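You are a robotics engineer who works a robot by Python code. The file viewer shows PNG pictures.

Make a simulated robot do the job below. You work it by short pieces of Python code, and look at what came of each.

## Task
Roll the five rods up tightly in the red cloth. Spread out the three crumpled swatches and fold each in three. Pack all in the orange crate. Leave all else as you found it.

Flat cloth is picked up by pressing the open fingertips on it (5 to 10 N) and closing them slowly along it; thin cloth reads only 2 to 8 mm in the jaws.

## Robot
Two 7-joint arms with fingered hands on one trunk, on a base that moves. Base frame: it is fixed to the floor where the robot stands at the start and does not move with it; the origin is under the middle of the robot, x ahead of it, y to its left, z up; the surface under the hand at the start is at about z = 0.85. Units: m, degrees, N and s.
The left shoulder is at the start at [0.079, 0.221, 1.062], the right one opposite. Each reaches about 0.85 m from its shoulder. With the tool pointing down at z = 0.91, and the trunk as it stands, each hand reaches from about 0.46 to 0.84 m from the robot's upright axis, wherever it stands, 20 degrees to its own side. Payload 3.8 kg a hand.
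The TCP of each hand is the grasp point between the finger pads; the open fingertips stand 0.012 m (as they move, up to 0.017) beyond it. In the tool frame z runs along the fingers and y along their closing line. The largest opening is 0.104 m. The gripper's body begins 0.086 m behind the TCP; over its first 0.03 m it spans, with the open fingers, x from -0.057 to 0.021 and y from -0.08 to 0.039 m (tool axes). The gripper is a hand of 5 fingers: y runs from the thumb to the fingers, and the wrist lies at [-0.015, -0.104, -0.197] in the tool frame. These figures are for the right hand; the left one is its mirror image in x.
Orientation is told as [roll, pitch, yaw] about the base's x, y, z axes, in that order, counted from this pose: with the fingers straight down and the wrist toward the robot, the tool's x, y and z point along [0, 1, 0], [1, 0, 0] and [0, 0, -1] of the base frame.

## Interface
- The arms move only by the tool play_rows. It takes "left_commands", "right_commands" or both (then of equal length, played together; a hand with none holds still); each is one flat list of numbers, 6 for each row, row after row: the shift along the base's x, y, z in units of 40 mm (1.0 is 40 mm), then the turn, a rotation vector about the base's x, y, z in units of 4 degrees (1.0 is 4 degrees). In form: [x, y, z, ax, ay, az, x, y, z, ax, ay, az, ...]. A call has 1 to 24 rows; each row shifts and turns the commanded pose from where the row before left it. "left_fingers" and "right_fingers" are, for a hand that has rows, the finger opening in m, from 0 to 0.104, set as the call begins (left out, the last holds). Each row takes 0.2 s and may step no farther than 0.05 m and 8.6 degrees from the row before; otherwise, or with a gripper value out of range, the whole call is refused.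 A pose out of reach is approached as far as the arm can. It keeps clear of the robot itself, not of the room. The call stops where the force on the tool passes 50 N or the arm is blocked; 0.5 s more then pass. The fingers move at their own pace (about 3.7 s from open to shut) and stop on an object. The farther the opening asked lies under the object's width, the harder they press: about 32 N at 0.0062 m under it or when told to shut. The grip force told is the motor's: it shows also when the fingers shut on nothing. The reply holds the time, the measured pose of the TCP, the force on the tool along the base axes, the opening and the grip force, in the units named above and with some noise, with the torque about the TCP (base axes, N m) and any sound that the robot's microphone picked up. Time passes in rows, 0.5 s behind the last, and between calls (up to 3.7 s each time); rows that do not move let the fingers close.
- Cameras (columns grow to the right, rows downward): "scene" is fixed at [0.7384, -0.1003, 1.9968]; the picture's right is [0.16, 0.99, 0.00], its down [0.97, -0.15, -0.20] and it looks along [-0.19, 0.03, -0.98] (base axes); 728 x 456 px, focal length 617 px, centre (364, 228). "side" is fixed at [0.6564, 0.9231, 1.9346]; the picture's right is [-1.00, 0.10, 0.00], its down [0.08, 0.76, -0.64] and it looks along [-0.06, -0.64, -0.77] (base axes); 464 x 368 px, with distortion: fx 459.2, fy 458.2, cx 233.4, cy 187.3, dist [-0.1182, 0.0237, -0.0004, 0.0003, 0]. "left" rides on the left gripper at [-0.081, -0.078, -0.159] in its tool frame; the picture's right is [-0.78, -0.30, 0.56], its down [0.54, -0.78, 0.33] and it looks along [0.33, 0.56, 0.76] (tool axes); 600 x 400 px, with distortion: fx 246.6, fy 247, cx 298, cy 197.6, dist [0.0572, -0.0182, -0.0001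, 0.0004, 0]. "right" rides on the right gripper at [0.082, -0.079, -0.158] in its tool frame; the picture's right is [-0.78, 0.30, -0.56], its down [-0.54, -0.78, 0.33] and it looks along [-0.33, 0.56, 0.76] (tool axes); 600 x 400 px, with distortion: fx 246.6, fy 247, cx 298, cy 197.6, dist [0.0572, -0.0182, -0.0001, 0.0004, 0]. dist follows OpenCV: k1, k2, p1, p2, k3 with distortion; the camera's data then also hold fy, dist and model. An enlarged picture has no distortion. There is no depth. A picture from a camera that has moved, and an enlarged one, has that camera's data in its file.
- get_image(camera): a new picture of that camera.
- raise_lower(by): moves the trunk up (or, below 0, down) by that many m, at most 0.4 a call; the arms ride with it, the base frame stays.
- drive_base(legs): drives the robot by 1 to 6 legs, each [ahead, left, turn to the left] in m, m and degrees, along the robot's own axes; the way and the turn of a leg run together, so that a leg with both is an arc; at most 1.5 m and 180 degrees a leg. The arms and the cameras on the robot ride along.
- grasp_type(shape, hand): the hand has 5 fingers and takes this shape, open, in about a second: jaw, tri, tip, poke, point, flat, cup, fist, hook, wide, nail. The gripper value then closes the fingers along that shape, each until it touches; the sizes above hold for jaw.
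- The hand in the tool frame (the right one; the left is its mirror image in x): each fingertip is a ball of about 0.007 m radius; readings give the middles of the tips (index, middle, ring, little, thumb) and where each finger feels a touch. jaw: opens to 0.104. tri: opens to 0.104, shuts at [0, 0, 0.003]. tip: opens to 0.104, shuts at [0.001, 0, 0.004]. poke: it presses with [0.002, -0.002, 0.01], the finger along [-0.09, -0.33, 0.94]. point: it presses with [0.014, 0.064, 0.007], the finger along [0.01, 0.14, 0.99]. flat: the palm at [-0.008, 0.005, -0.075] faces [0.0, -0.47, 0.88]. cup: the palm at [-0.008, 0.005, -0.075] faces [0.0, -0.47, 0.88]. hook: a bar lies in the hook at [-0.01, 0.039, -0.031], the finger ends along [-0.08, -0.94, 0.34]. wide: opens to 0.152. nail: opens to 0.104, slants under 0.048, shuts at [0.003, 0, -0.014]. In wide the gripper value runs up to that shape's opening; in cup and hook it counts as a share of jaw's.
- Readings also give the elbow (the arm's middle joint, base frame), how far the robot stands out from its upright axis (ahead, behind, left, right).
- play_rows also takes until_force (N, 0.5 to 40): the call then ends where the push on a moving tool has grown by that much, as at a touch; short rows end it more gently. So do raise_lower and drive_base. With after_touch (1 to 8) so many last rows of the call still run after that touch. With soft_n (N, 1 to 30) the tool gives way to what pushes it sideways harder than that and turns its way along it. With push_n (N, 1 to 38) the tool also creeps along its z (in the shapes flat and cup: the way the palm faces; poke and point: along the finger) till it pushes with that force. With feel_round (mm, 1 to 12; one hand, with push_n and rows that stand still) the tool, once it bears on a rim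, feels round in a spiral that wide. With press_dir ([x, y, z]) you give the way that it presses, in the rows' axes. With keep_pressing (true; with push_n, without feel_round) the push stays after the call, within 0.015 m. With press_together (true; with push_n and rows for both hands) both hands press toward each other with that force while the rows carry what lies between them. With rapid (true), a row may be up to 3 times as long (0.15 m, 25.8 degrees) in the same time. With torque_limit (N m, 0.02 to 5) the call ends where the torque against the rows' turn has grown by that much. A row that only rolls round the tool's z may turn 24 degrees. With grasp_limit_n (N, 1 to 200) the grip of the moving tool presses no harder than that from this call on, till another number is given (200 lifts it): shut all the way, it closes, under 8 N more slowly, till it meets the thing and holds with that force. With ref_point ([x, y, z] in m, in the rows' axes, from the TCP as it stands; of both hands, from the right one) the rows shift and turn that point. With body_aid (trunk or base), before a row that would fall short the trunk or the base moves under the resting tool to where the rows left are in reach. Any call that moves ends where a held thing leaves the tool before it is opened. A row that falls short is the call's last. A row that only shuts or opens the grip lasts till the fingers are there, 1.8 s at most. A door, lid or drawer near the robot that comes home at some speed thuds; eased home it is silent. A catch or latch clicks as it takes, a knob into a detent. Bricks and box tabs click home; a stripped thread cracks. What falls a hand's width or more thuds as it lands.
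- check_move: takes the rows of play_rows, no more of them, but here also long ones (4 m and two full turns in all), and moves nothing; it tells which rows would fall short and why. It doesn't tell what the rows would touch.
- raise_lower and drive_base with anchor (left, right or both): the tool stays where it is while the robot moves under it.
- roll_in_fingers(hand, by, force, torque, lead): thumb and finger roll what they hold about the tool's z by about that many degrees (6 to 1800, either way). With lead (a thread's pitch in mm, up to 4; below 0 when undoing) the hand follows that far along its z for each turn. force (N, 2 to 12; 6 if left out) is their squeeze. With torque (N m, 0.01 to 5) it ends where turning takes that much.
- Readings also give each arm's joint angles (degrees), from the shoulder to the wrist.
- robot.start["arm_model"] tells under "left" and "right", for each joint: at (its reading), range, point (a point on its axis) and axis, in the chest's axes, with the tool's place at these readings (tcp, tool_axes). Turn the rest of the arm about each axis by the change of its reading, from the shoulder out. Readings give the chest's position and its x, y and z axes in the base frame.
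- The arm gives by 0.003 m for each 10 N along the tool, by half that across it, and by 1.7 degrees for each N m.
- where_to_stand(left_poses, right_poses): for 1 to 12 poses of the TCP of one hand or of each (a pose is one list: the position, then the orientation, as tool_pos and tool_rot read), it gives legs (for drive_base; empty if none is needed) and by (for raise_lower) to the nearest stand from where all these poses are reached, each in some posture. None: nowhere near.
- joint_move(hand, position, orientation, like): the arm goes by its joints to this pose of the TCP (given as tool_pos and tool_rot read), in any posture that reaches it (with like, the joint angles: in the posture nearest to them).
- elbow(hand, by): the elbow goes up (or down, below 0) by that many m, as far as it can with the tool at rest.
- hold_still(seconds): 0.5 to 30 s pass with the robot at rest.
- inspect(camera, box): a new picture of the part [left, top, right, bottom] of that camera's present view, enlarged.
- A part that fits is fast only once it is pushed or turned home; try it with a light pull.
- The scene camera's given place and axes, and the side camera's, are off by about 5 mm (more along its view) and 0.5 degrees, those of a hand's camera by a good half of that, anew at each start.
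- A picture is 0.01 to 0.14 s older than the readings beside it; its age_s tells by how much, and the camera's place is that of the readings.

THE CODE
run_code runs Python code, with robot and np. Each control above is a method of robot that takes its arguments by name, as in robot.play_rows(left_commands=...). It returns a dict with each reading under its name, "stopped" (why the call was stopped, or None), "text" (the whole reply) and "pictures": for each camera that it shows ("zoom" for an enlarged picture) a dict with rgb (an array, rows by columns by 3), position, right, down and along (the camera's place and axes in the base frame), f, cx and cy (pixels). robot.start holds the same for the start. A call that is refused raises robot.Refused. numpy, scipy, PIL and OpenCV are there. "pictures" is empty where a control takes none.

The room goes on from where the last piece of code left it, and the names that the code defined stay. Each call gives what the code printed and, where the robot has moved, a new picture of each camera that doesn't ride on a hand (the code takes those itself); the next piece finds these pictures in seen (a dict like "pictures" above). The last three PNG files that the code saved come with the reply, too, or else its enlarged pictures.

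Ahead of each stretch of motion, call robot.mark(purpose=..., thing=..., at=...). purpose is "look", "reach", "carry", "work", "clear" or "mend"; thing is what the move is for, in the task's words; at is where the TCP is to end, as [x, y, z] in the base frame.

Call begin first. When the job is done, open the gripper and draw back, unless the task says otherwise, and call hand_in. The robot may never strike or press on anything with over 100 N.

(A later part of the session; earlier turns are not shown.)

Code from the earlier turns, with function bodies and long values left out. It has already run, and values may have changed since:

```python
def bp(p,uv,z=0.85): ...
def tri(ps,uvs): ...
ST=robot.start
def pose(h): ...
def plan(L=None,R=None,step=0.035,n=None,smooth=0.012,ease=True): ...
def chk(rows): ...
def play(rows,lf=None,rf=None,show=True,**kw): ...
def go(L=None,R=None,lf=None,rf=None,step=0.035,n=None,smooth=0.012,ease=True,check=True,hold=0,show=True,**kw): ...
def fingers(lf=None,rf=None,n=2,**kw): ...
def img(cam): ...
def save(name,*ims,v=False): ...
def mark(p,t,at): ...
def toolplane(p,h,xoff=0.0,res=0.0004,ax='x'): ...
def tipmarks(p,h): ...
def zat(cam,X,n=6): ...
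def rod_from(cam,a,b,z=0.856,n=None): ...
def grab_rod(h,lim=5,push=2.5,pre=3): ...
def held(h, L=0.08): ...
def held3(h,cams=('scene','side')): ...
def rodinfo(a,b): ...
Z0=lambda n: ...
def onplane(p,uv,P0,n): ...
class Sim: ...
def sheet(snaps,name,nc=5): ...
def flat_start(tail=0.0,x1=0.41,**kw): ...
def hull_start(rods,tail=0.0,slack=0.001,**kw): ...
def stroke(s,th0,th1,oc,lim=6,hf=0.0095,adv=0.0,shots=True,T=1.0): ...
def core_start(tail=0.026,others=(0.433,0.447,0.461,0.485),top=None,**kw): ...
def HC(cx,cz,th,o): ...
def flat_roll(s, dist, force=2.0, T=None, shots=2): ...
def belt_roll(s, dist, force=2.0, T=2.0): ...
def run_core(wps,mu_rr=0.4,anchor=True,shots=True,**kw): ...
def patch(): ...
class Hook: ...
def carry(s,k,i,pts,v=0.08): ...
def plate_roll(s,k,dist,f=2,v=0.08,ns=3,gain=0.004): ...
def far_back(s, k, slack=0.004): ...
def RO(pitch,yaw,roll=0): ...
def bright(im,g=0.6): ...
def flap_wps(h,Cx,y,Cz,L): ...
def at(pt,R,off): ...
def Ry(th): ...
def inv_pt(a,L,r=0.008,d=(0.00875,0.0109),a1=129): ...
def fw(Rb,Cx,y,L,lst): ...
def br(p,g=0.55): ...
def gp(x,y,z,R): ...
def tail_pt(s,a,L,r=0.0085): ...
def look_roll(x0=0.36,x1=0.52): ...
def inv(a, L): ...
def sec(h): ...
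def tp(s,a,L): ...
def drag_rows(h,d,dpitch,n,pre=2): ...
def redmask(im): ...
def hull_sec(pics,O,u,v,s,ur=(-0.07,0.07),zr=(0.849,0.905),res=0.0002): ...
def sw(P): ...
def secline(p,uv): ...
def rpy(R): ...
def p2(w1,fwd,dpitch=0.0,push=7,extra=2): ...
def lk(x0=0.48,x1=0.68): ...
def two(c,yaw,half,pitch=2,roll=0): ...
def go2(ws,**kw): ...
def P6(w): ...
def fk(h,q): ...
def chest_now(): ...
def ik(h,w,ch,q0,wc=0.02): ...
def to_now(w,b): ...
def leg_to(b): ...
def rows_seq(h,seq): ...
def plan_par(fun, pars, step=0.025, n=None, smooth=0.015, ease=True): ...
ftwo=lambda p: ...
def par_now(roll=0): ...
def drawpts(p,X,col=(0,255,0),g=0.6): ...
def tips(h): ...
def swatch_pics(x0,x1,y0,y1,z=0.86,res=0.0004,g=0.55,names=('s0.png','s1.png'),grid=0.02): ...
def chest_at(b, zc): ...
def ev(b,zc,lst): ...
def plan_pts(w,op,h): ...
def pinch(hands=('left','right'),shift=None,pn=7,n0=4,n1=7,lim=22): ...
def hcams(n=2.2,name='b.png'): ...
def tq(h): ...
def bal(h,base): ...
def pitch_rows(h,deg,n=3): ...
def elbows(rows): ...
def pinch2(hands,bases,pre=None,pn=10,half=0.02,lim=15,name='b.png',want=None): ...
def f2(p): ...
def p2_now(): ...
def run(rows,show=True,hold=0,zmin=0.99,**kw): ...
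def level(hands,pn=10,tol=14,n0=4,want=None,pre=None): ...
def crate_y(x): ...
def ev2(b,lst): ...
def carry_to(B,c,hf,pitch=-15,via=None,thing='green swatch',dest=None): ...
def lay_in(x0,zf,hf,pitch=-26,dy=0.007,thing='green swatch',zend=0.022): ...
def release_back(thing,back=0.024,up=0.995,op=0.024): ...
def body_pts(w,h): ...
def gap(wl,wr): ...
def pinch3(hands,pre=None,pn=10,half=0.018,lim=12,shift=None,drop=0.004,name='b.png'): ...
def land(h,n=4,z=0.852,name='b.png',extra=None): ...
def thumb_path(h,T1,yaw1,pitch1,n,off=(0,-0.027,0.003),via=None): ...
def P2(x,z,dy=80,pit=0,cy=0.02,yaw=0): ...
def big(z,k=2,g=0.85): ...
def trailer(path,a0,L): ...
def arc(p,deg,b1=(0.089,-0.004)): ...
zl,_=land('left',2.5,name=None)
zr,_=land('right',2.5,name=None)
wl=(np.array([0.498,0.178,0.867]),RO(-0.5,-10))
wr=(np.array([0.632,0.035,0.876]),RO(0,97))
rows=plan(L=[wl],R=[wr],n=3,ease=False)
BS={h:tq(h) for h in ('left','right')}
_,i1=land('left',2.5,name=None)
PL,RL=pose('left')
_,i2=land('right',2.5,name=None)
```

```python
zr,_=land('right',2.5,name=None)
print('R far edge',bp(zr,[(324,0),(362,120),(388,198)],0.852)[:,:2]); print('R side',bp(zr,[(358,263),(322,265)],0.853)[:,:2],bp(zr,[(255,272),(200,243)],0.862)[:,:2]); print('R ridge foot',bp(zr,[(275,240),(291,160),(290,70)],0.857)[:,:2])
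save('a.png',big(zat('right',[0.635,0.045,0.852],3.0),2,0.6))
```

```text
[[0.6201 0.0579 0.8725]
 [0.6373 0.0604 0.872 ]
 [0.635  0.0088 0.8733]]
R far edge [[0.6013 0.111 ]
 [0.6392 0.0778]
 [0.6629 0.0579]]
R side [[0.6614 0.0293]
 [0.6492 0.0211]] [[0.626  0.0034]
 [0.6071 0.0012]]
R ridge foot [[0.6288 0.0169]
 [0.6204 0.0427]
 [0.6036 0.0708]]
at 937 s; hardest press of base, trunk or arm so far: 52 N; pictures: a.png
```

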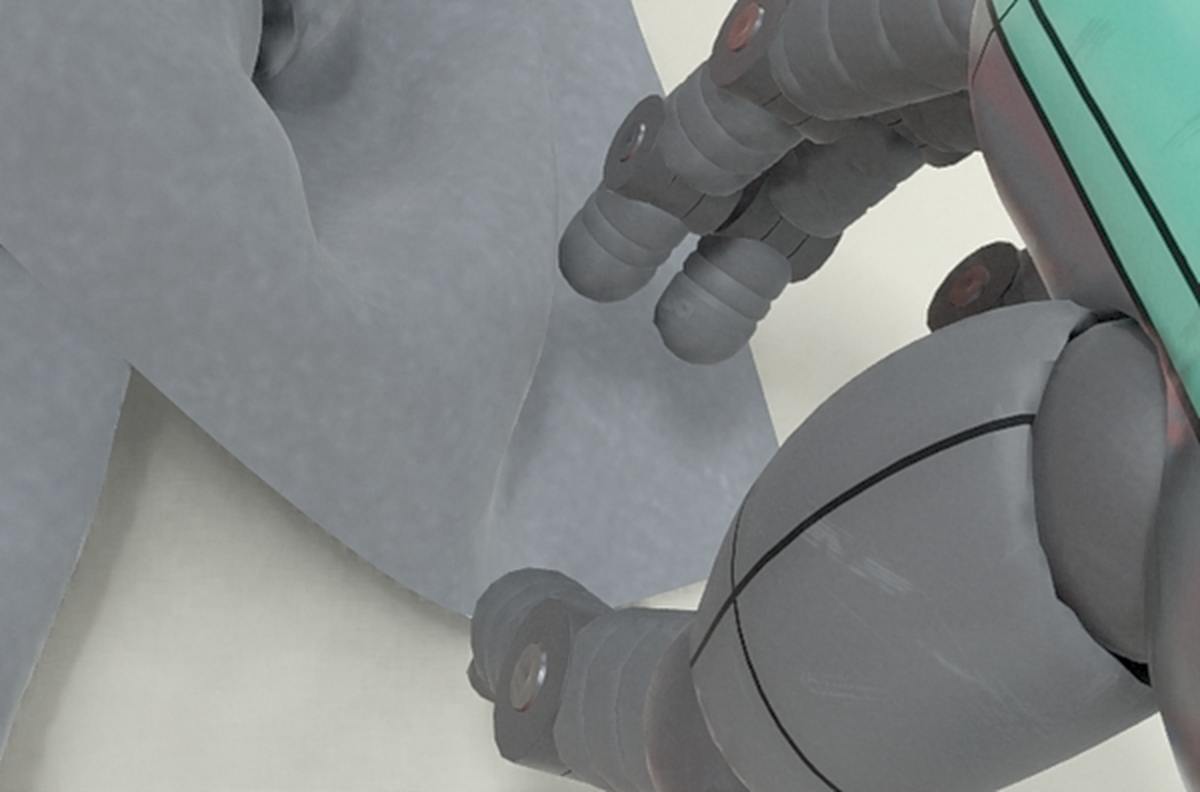

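```python
wr=(np.array([0.629,0.047,0.867]),RO(0.3,99))
rows=plan(None,[(wr[0]+[0,0,0.008],wr[1]),wr],n=3,ease=False)
mark('work','grey swatch',wr[0]-[0,0,0.006])
r=run(rows,hold=2,show=False)
BS['right']=tq('right'); print(BS)
_,i2=land('right',2.5,name=None); save('c.png',i2)
r=pinch3(['right'],half=0.016,shift={'right':-0.004})
print(ST['right_fingertips'])
```

```text
right elbow end [ 0.37 -0.2   1.13] min z 1.13 min y -0.20 [ 60  -2 -53  36  78 -72 -77]
{'left': (array([-0.04, -0.06,  0.  ]), array([-0.08,  0.22, -0.12])), 'right': (array([0.09, 0.03, 0.  ]), array([ 0.24, -0.53, -0.03]))}
[[0.6158 0.0696 0.8631]
 [0.633  0.0727 0.8625]
 [0.6324 0.021  0.8637]]
right tool dF [  1.5  -1.1 -10.3] dT [0.221 0.075 0.019] load centre y -20.2 x 5.6 mm
  rot [[0.0, 0.4, 98.8]] [0.8592]
right tool dF [  1.5  -0.8 -10.1] dT [0.188 0.029 0.029] load centre y -17.7 x 1.2 mm
  rot [[-0.2, 0.7, 98.7]] [0.8597]
right tool dF [ 0.8 -0.2 -8.4] dT [ 0.051 -0.002  0.02 ] load centre y -5.8 x -1.3 mm
  rot [[-0.4, 0.5, 99.3]] [0.8592]
right open 0.0067 grip 12.4 [0.6293, 0.0445, 0.8587]
[[0.0084, 0.0082, 0.0028], [-0.0092, 0.0075, 0.003], [-0.0257, -0.0048, -0.0642], [-0.036, -0.0059, -0.0696], [0.0015, -0.0042, 0.0009]]
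at 945 s; hardest press of base, trunk or arm so far: 52 N; pictures: scene, side, c.png, b.png
```

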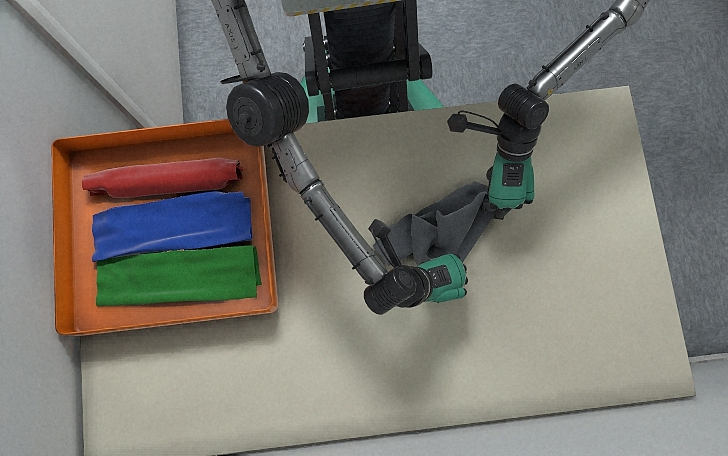

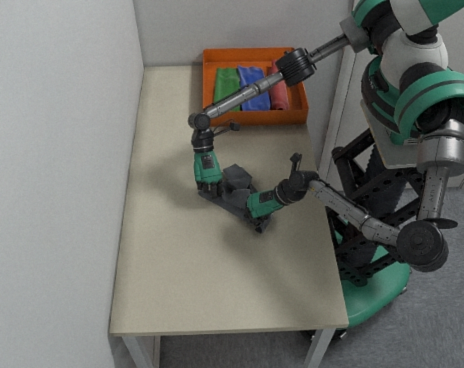

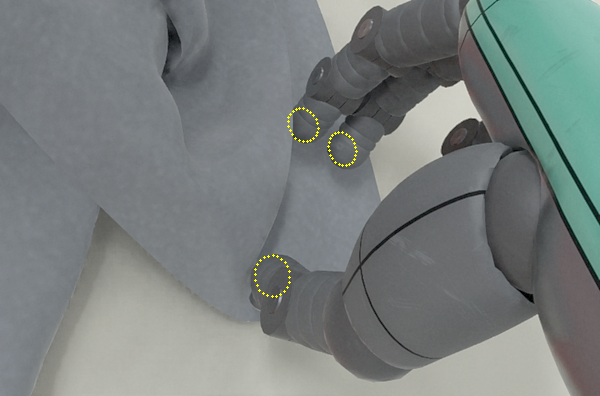

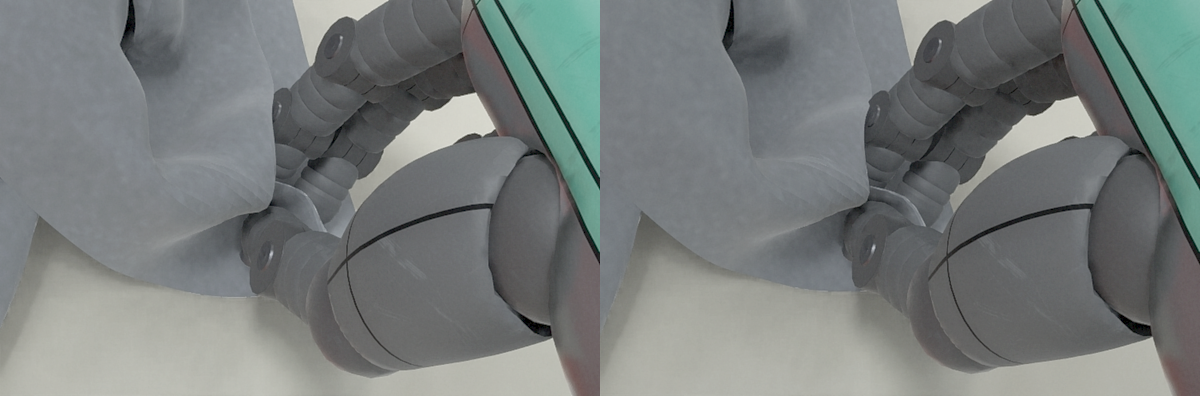

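```python
p=p2_now(); print(p); hf=0.089
up=[p,[0.565,0.105,0.90,44,hf,0,-55,55,0],[0.53,0.075,1.03,25,hf,0,-57,57,0],[0.45,0.01,1.15,0,hf,0,-62,62,0]]
rows=plan_par(f2,up,step=0.022,smooth=0.015)
mark('work','grey swatch',f2(up[-1])[1][0])
r=run(rows,hold=1)
c=p2_now()[:3]
save('a.png',br(zat('side',c-[0,0,0.13],2.5)['rgb']),br(zat('scene',c-[0,0,0.13],2.5)['rgb']))
save('b.png',br(img('left')['rgb']),br(img('right')['rgb']))
```

```text
[  0.5675   0.1074   0.8669  44.5174   0.0881   0.5    -54.8174  54.7826   0.0164]
left elbow end [0.27 0.46 1.21] min z 1.16 min y 0.46 [ 65  62 -45 132  92 -77   4]
right elbow end [ 0.31 -0.41  1.14] min z 1.11 min y -0.41 [ 52  40 -31 130  77 -94   7]
t=949.6 stopped=None base [0.096, -0.0051, -0.8]
  l [0.4503, 0.0982, 1.1503] [0.1, 0.0, -61.7] F [-0.3, -2.5, -0.6] open 0.0025 grip 11.6 elb [0.27 0.46 1.22]
  r [0.4503, -0.0804, 1.1473] [0.2, 0.4, 62.0] F [0.3, 2.4, -0.5] open 0.0042 grip 12.0 elb [ 0.3  -0.42  1.16]
  > left joints allow a turn about the tool's z of: [180.0, -190.0]
  > right joints allow a turn about the tool's z of: [190.0, -180.0]
  > hardest press of base, trunk or arm so far: 52 N
  > stops so far: 1
at 952 s; hardest press of base, trunk or arm so far: 52 N; pictures: scene, side, a.png, b.png
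```

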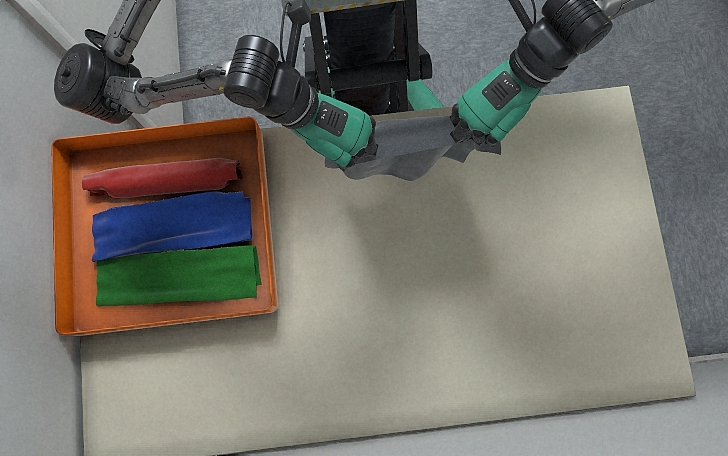

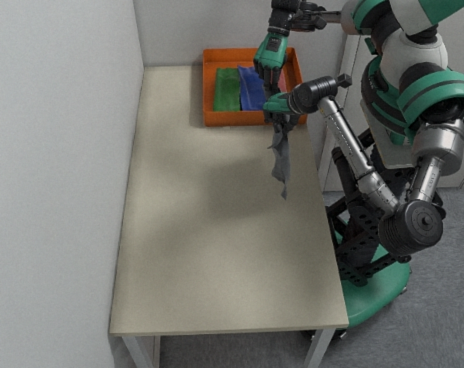

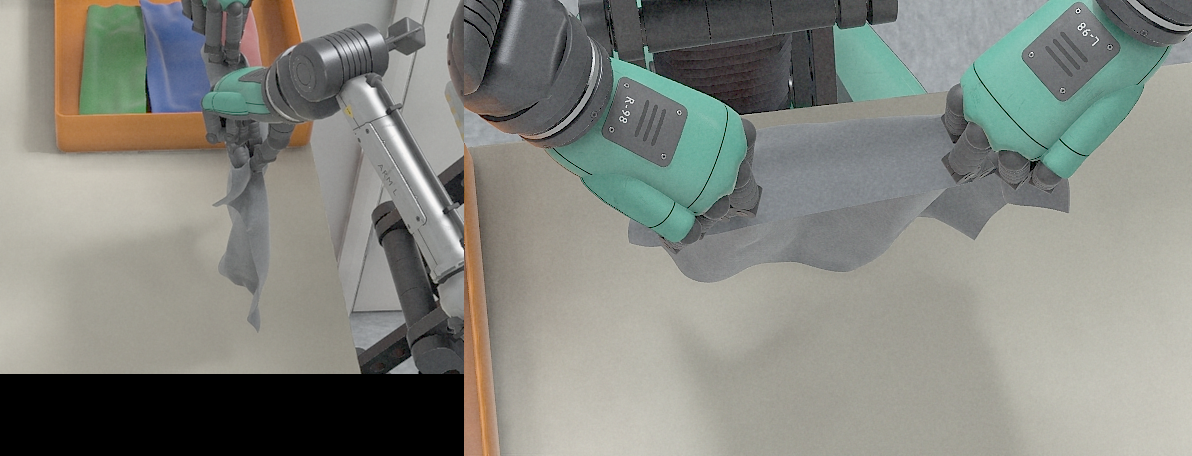

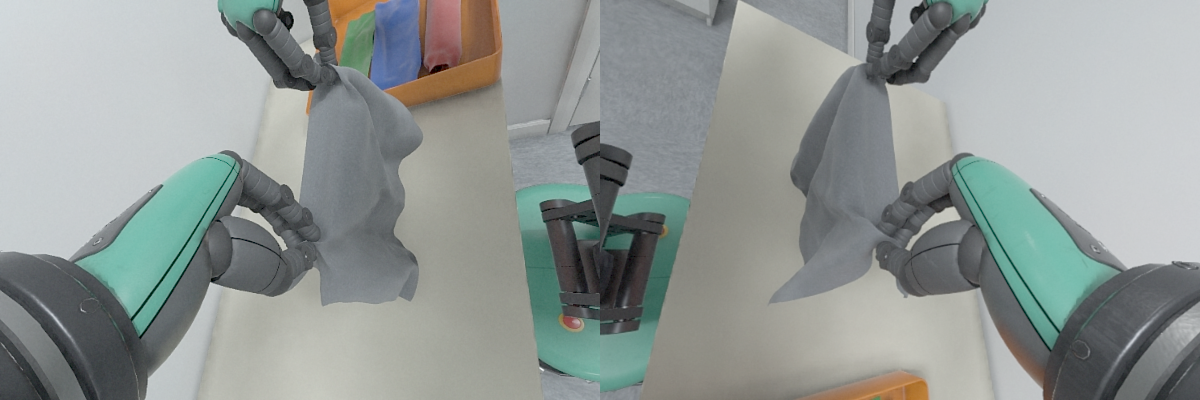

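```python
zd=zat('side',[0.45,0.05,0.97],4); zs=zat('scene',[0.43,0.02,0.95],3); zl=zat('left',[0.43,0.02,0.96],1.8); zr=zat('right',[0.43,-0.03,0.96],1.8)
save('a.png',br(zd['rgb']),br(zs['rgb'])); save('b.png',br(zl['rgb']),br(zr['rgb']))
```

```text
at 952 s; hardest press of base, trunk or arm so far: 52 N; pictures: a.png, b.png
```

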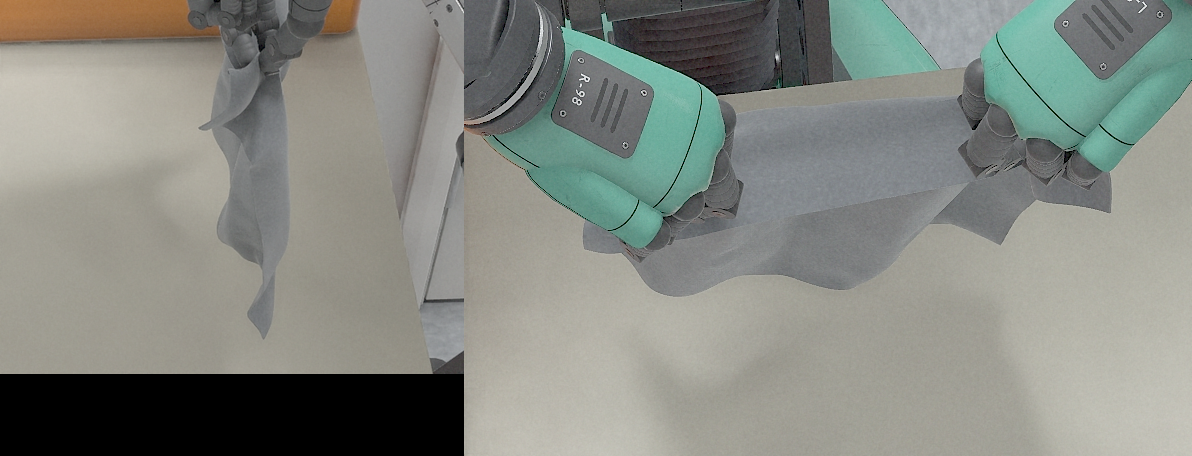

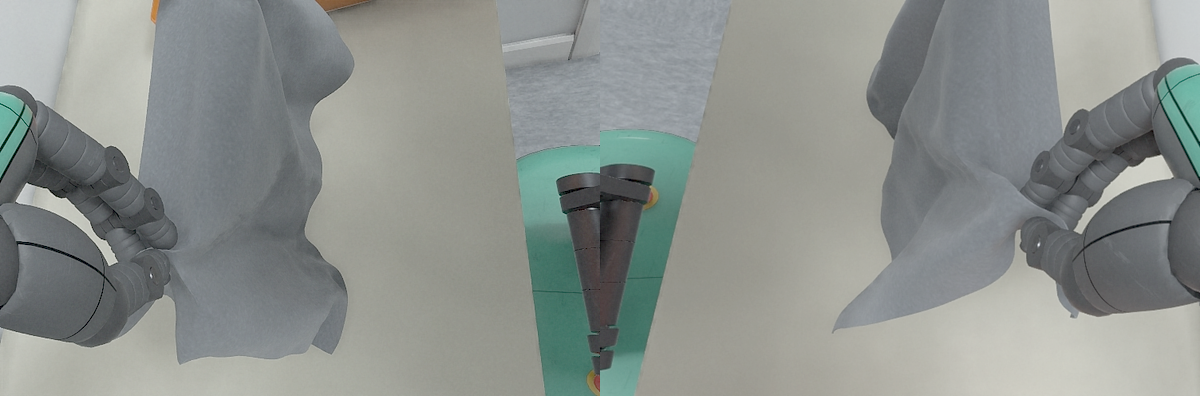

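```python
print('K3',tri([zd,zs,zl],[(265,338),(1001-464,244),(332,354)]))
print('wave',tri([zd,zs],[(217,230),(845-464,289)]))
print('K1',bp(zr,(232,331),0.89),bp(zr,(232,331),0.88),bp(zl,(354,65),0.885))
```

```text
K3 (array([0.4341, 0.1298, 0.8935]), [np.float64(0.0034353968452188895), np.float64(0.005142335031019523), np.float64(0.004457517072931362)])
wave (array([0.4541, 0.028 , 0.9035]), [np.float64(0.00011738764195265807), np.float64(0.00011738764195257066)])
K1 [ 0.4029 -0.1191  0.89  ] [ 0.4044 -0.1193  0.88  ] [ 0.4018 -0.1398  0.885 ]
at 952 s; hardest press of base, trunk or arm so far: 52 N; pictures: none, as the robot has not moved
```

```python
p=p2_now(); hf=0.0878
def P3(x,z,dy,cy=0.005): return [x,cy,z,0,hf,0,-dy,dy,0]
dn=[p,P3(0.447,1.112,62),P3(0.47,1.098,62),P3(0.53,1.074,61),P3(0.715,0.89,57),P3(0.727,0.865,56)]
rows=plan_par(f2,dn,step=0.022,smooth=0.007)
mark('work','grey swatch',f2(dn[-1])[1][0])
r=run(rows)
hcams(1.6)
swatch_pics(0.40,0.80,-0.20,0.22,z=0.853,res=0.0005,g=0.7)
```

```text
left elbow end [0.37 0.28 1.13] min z 1.13 min y 0.28 [ 61  18 -59  43  82 -52 -46]
right elbow end [ 0.37 -0.26  1.12] min z 1.11 min y -0.43 [ 59  10 -49  38  71 -55 -48]
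t=957.4 stopped=None base [0.096, -0.0052, -0.8]
  l [0.7267, 0.0934, 0.8649] [0.3, 0.4, -55.9] F [0.3, -0.1, 0.0] open 0.0025 grip 12.1 elb [0.37 0.28 1.13]
  r [0.7278, -0.0823, 0.8661] [0.0, 0.2, 55.7] F [-0.1, 0.2, -0.4] open 0.004 grip 12.6 elb [ 0.37 -0.26  1.12]
  > left joints allow a turn about the tool's z of: [10.0, -120.0]
  > right joints allow a turn about the tool's z of: [110.0, -10.0]
  > hardest press of base, trunk or arm so far: 52 N
  > stops so far: 1
at 957 s; hardest press of base, trunk or arm so far: 52 N; pictures: scene, side, b.png, s0.png, s1.png
```

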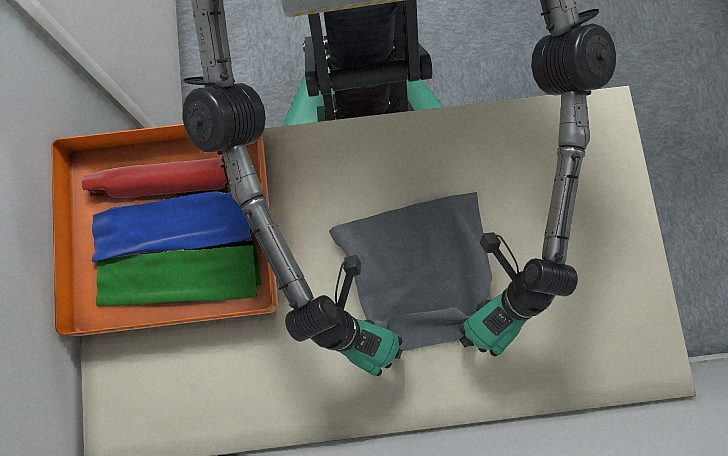

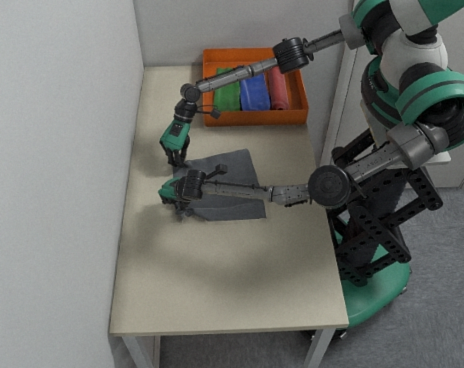

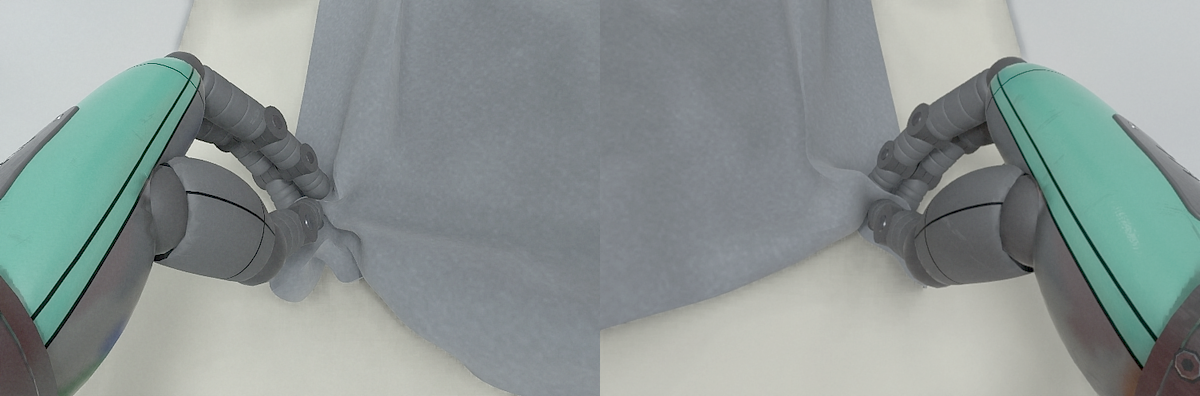

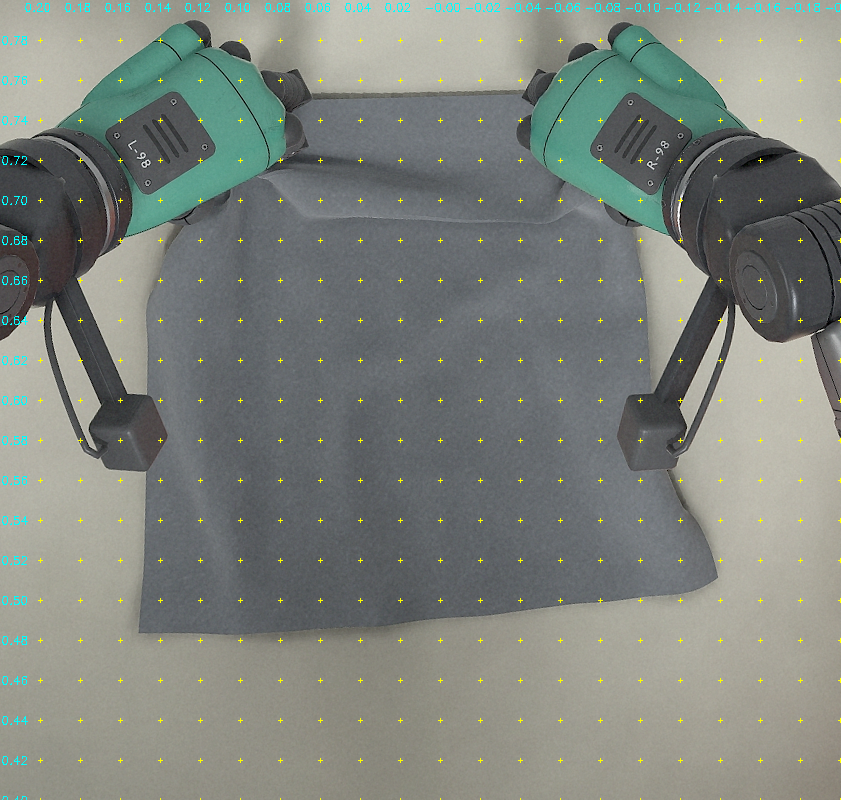

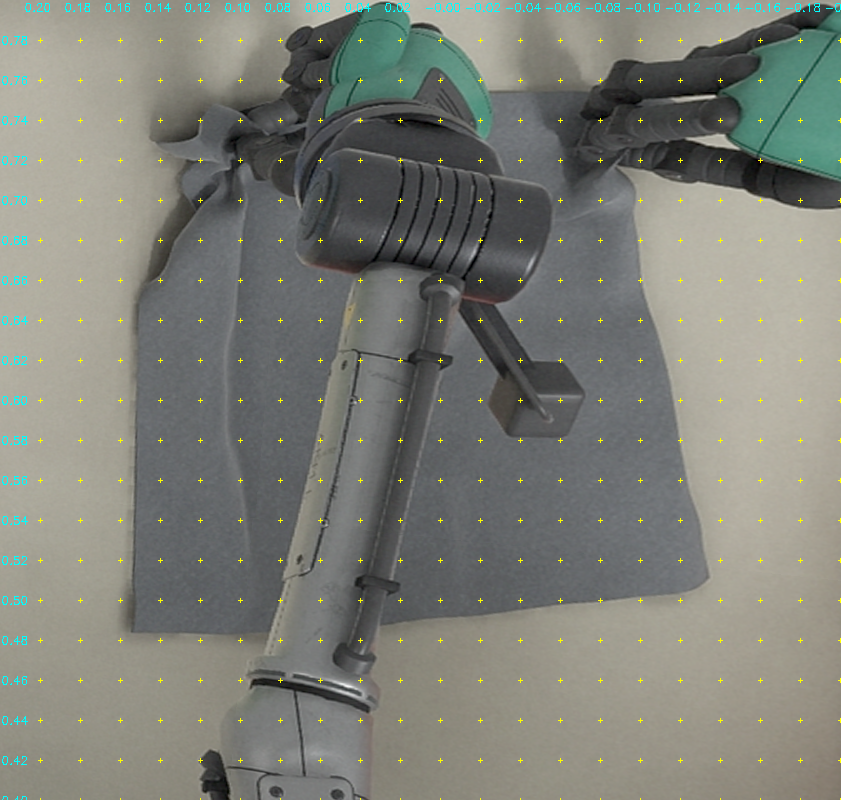

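```python
PL,RL=pose('left'); PR,RR=pose('right')
mark('work','grey swatch',PR+[0.024,-0.02,-0.005])
rows={h:np.zeros((3,6)) for h in ('left','right')}
for h in rows: rows[h][0,2]=-0.003/0.04
r=play(rows,push_n=4,show=False)
rows={'left':np.zeros((10,6)),'right':np.zeros((10,6))}
rows['left'][2:9,:2]=np.array([0.016,0.025])/7/0.04; rows['right'][2:9,:2]=np.array([0.024,-0.022])/7/0.04
r=run(rows,lf=0.042,rf=0.042,push_n=4.5,grasp_limit_n=200)
hcams(1.8)
swatch_pics(0.44,0.84,-0.20,0.22,z=0.853,res=0.0005,g=0.7)
```

```text
right hand would fall short: row 8, 9 (row 8: the arm is stretched; short by 0.006 m and 0.0 degrees; the last pose is in reach with the trunk moved by -0.1 m; with body_aid the robot looks for a place from which the rows are in reach)
Traceback (most recent call last):
  File "code313", line 8, in <module>
    r=run(rows,lf=0.042,rf=0.042,push_n=4.5,grasp_limit_n=200)
  File "code204", line 10, in run
    if 'fall short' in t: print(t); raise RuntimeError('short')
                                    ^^^^^^^^^^^^^^^^^^^^^^^^^^^
RuntimeError: short
at 958 s; hardest press of base, trunk or arm so far: 52 N; pictures: scene, side
```

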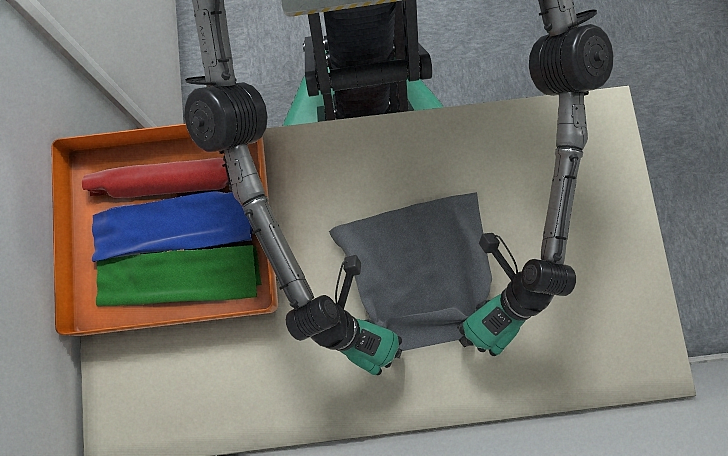

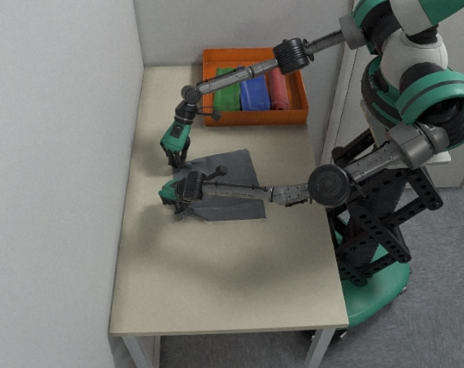

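```python
rows={'left':np.zeros((10,6)),'right':np.zeros((10,6))}
rows['left'][2:9,:2]=np.array([0.014,0.025])/7/0.04; rows['right'][2:9,:2]=np.array([0.021,-0.022])/7/0.04
rows['left'][2:9,5]=4/7/4; rows['right'][2:9,5]=-8/7/4
r=run(rows,lf=0.042,rf=0.042,push_n=4.5,grasp_limit_n=200)
hcams(1.8)
swatch_pics(0.44,0.84,-0.20,0.22,z=0.853,res=0.0005,g=0.7)
```

```text
left elbow end [0.37 0.27 1.13] min z 1.13 min y 0.27 [ 62  17 -57  37  81 -52 -48]
right elbow end [ 0.37 -0.25  1.14] min z 1.13 min y -0.25 [ 62   7 -47  29  69 -51 -45]
t=962.6 stopped=None base [0.096, -0.0052, -0.8]
  l [0.7407, 0.1169, 0.8599] [0.3, -0.1, -52.2] F [-0.3, -2.4, 3.4] open 0.0432 grip 0.0 elb [0.37 0.27 1.13]
  r [0.7476, -0.1026, 0.8601] [0.1, -0.1, 48.2] F [-0.8, 2.2, 5.5] open 0.0165 grip 1.4 elb [ 0.38 -0.24  1.14]
  > left joints allow a turn about the tool's z of: [0.0, -110.0]
  > right joints allow a turn about the tool's z of: [90.0, 0.0]
  > hardest press of base, trunk or arm so far: 52 N
  > stops so far: 1
at 963 s; hardest press of base, trunk or arm so far: 52 N; pictures: scene, side, b.png, s0.png, s1.png
```

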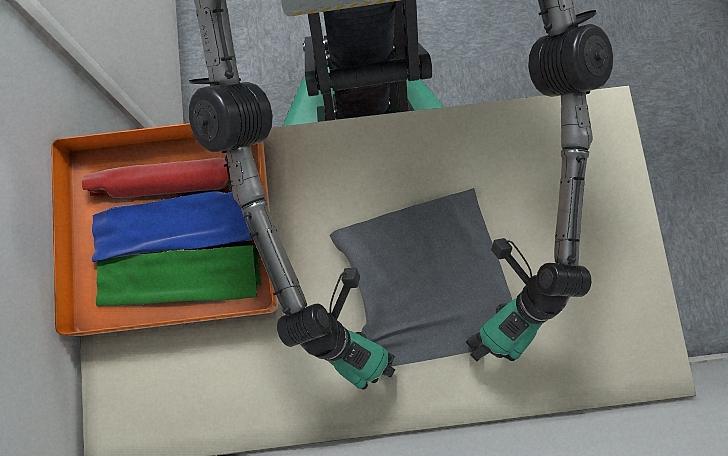

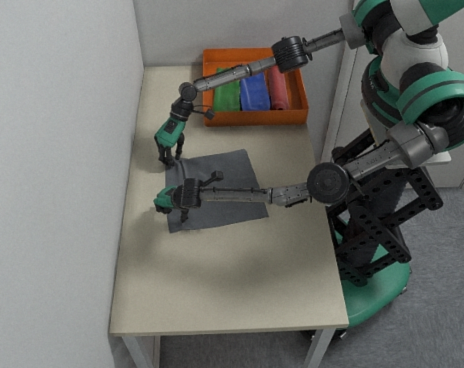

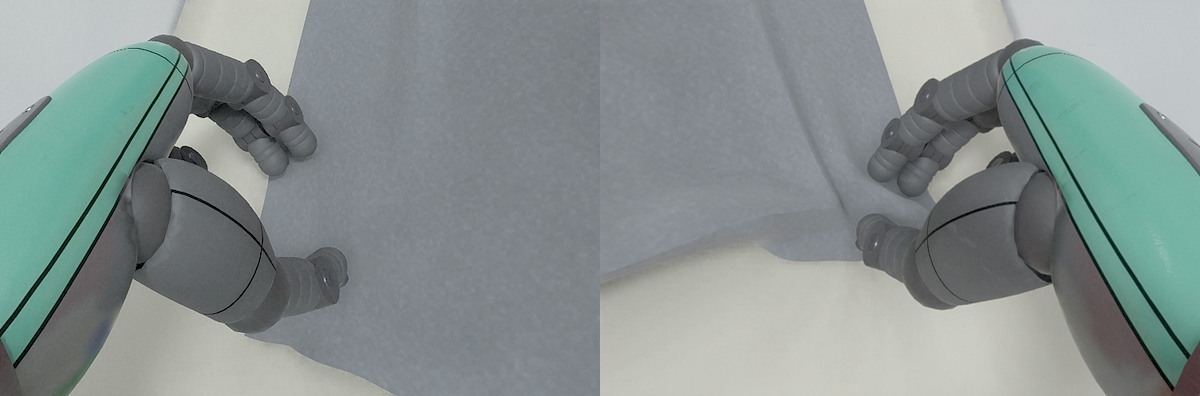

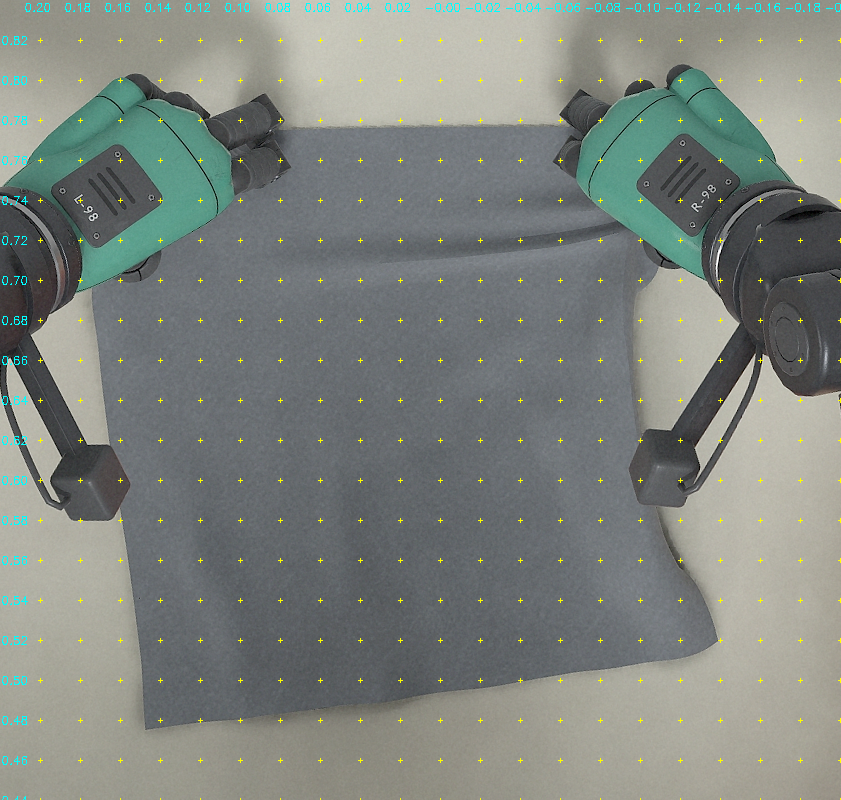

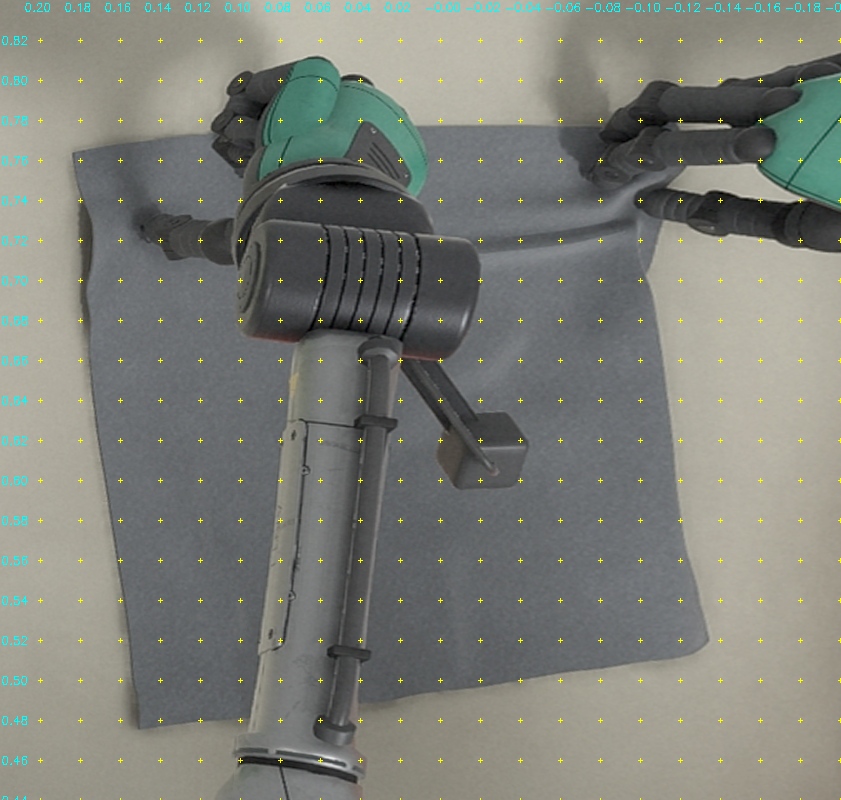

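```python
PR,RR=pose('right'); ft=np.array(ST['right_fingertips']); Fc=PR+RR@((ft[0]+ft[1])/2); print(Fc,ft[4])
OFG=(0,0.027,0.0035)
seq=[]
for s,(dx,dy,yw,pt) in zip(range(8),[(0,0,47,2),(0.001,0,45,3.5),(0.004,-0.001,41,3.5),(0.009,-0.002,36,3.5),(0.015,-0.003,31,3.5),(0.021,-0.004,26,3.5),(0.026,-0.005,22,3.5),(0.028,-0.005,20,3.5)]):
    k=min(1,(s+1)/4); off=np.array([0,(ft[0][1]+ft[1][1])/2*(1-k)+0.028*k,0.0035])
    seq.append(at(Fc+[dx,dy,0],RO(pt,yw),off))
rows={'right':rows_seq('right',seq)}
mark('work','grey swatch',seq[-1][0])
r=run(rows,push_n=3,hold=1)
hcams(1.8)
swatch_pics(0.44,0.84,-0.20,0.22,z=0.853,res=0.0005,g=0.7)
```

```text
[ 0.7597 -0.0887  0.8565] [ 0.0015 -0.0114  0.0038]
right elbow end [ 0.37 -0.24  1.13] min z 1.13 min y -0.25 [ 62   6 -54  34  48 -48   0]
t=965.0 stopped=None base [0.096, -0.0052, -0.8]
  l [0.741, 0.1182, 0.8603] [0.4, 0.1, -52.0] F [0.1, -0.6, 4.3] open 0.0404 grip 0.1 elb [0.37 0.27 1.13]
  r [0.7622, -0.105, 0.8629] [-0.1, 3.3, 19.6] F [0.0, 0.7, 4.7] open 0.0474 grip 0.1 elb [ 0.37 -0.25  1.13]
  > right joints allow a turn about the tool's z of: [50.0, -10.0]
  > hardest press of base, trunk or arm so far: 52 N
  > stops so far: 1
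at 965 s; hardest press of base, trunk or arm so far: 52 N; pictures: scene, side, b.png, s0.png, s1.png
```

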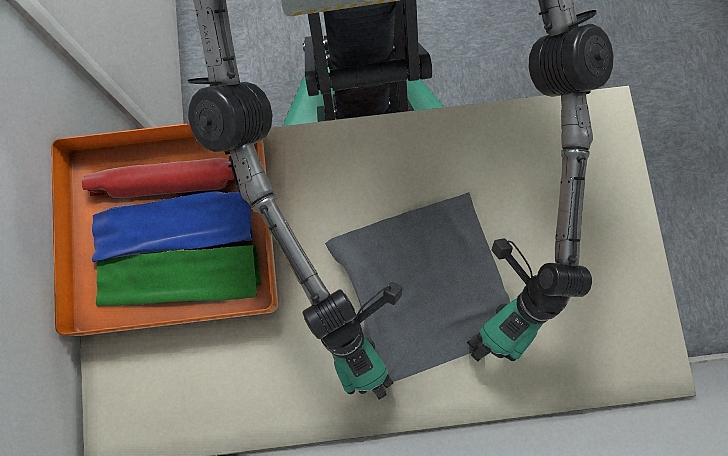

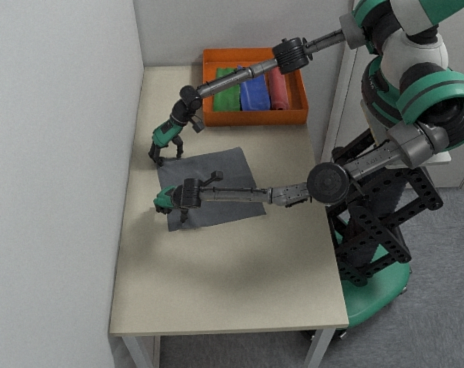

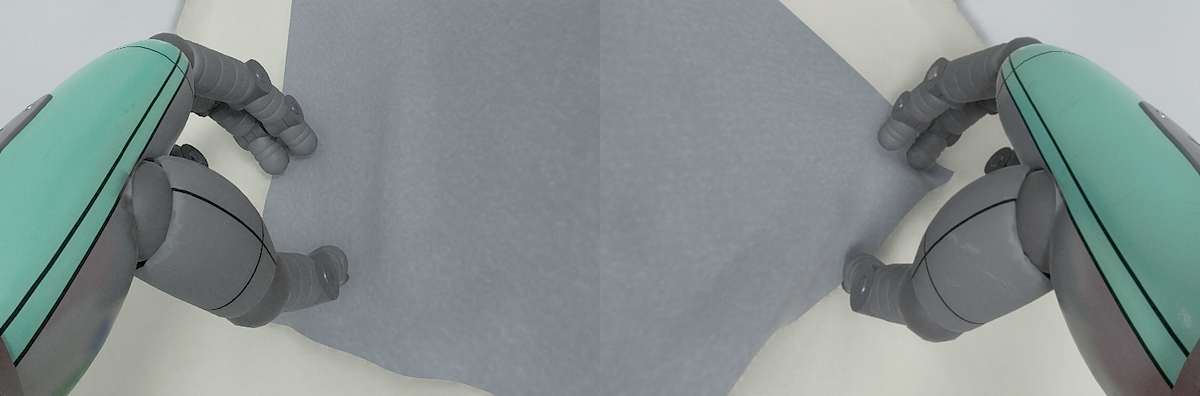

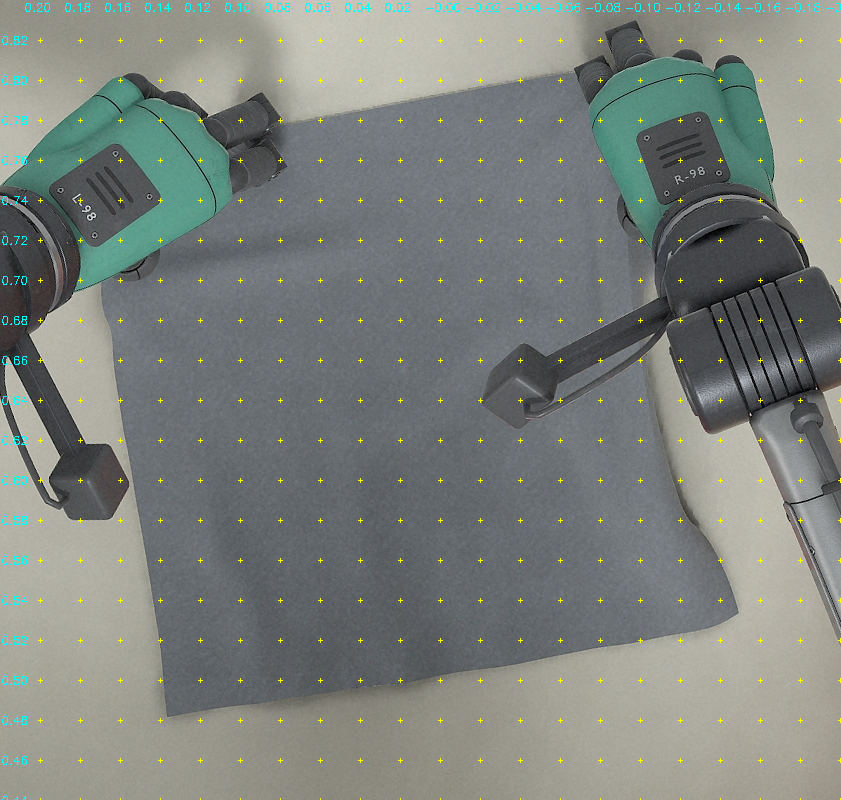

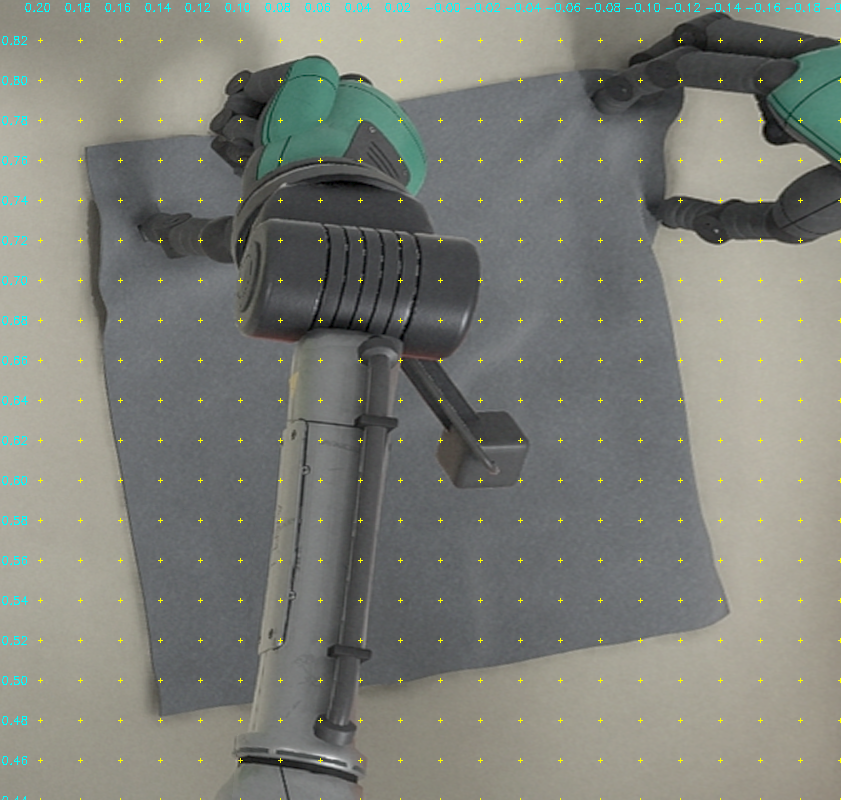

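```python
PL,RL=pose('left'); PR,RR=pose('right')
wl=(np.array([0.583,0.125,0.878]),RO(-3,8)); wr=(np.array([0.60,-0.10,0.925]),RO(0,3))
rows=plan(L=[(PL+[-0.003,0.0,0.028],RO(0,-50)),(np.array([0.66,0.122,0.915]),RO(-1,-20)),(wl[0]+[0.006,0,0.015],RO(-3,5)),wl],R=[(PR+[-0.004,0,0.035],RO(3,19)),(np.array([0.68,-0.10,0.93]),RO(1,10)),wr],step=0.028)
mark('reach','grey swatch',wl[0]-[0,0,0.015])
play({h:v[:2] for h,v in rows.items()},show=False)
r=run({h:v[2:] for h,v in rows.items()},lf=0.04,rf=0.04,hold=3)
BS={h:tq(h) for h in ('left','right')}
swatch_pics(0.44,0.84,-0.20,0.22,z=0.852,res=0.0005,g=0.7)
_,i1=land('left',2,name=None); save('b.png',i1,br(zat('right',[0.63,-0.12,0.86],1.8)['rgb']))
```

```text
left elbow end [0.26 0.38 1.06] min z 1.06 min y 0.35 [ 32  39 -53 108  12 -75  64]
right elbow end [ 0.29 -0.37  1.07] min z 1.07 min y -0.37 [ 41  33 -54 105  22 -78  51]
t=969.1 stopped=None base [0.096, -0.0052, -0.8]
  l [0.5828, 0.1247, 0.8744] [-0.3, -2.8, 7.8] F [0.3, 0.4, -0.2] open 0.04 grip 0.1 elb [0.27 0.39 1.08]
  r [0.6003, -0.1003, 0.9216] [0.1, 0.5, 3.1] F [0.7, -0.1, -0.3] open 0.0405 grip 0.0 elb [ 0.29 -0.37  1.08]
  > left_mean force: [0.25, 0.35, -0.25]
  > right_mean force: [0.56, -0.03, -0.39]
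  > left joints allow a turn about the tool's z of: [220.0, -110.0]
  > right joints allow a turn about the tool's z of: [150.0, -160.0]
  > hardest press of base, trunk or arm so far: 52 N
  > stops so far: 1
[[0.6109 0.1196 0.872 ]
 [0.6082 0.1372 0.8715]
 [0.5549 0.1219 0.8694]]
at 969 s; hardest press of base, trunk or arm so far: 52 N; pictures: scene, side, s0.png, s1.png, b.png
```

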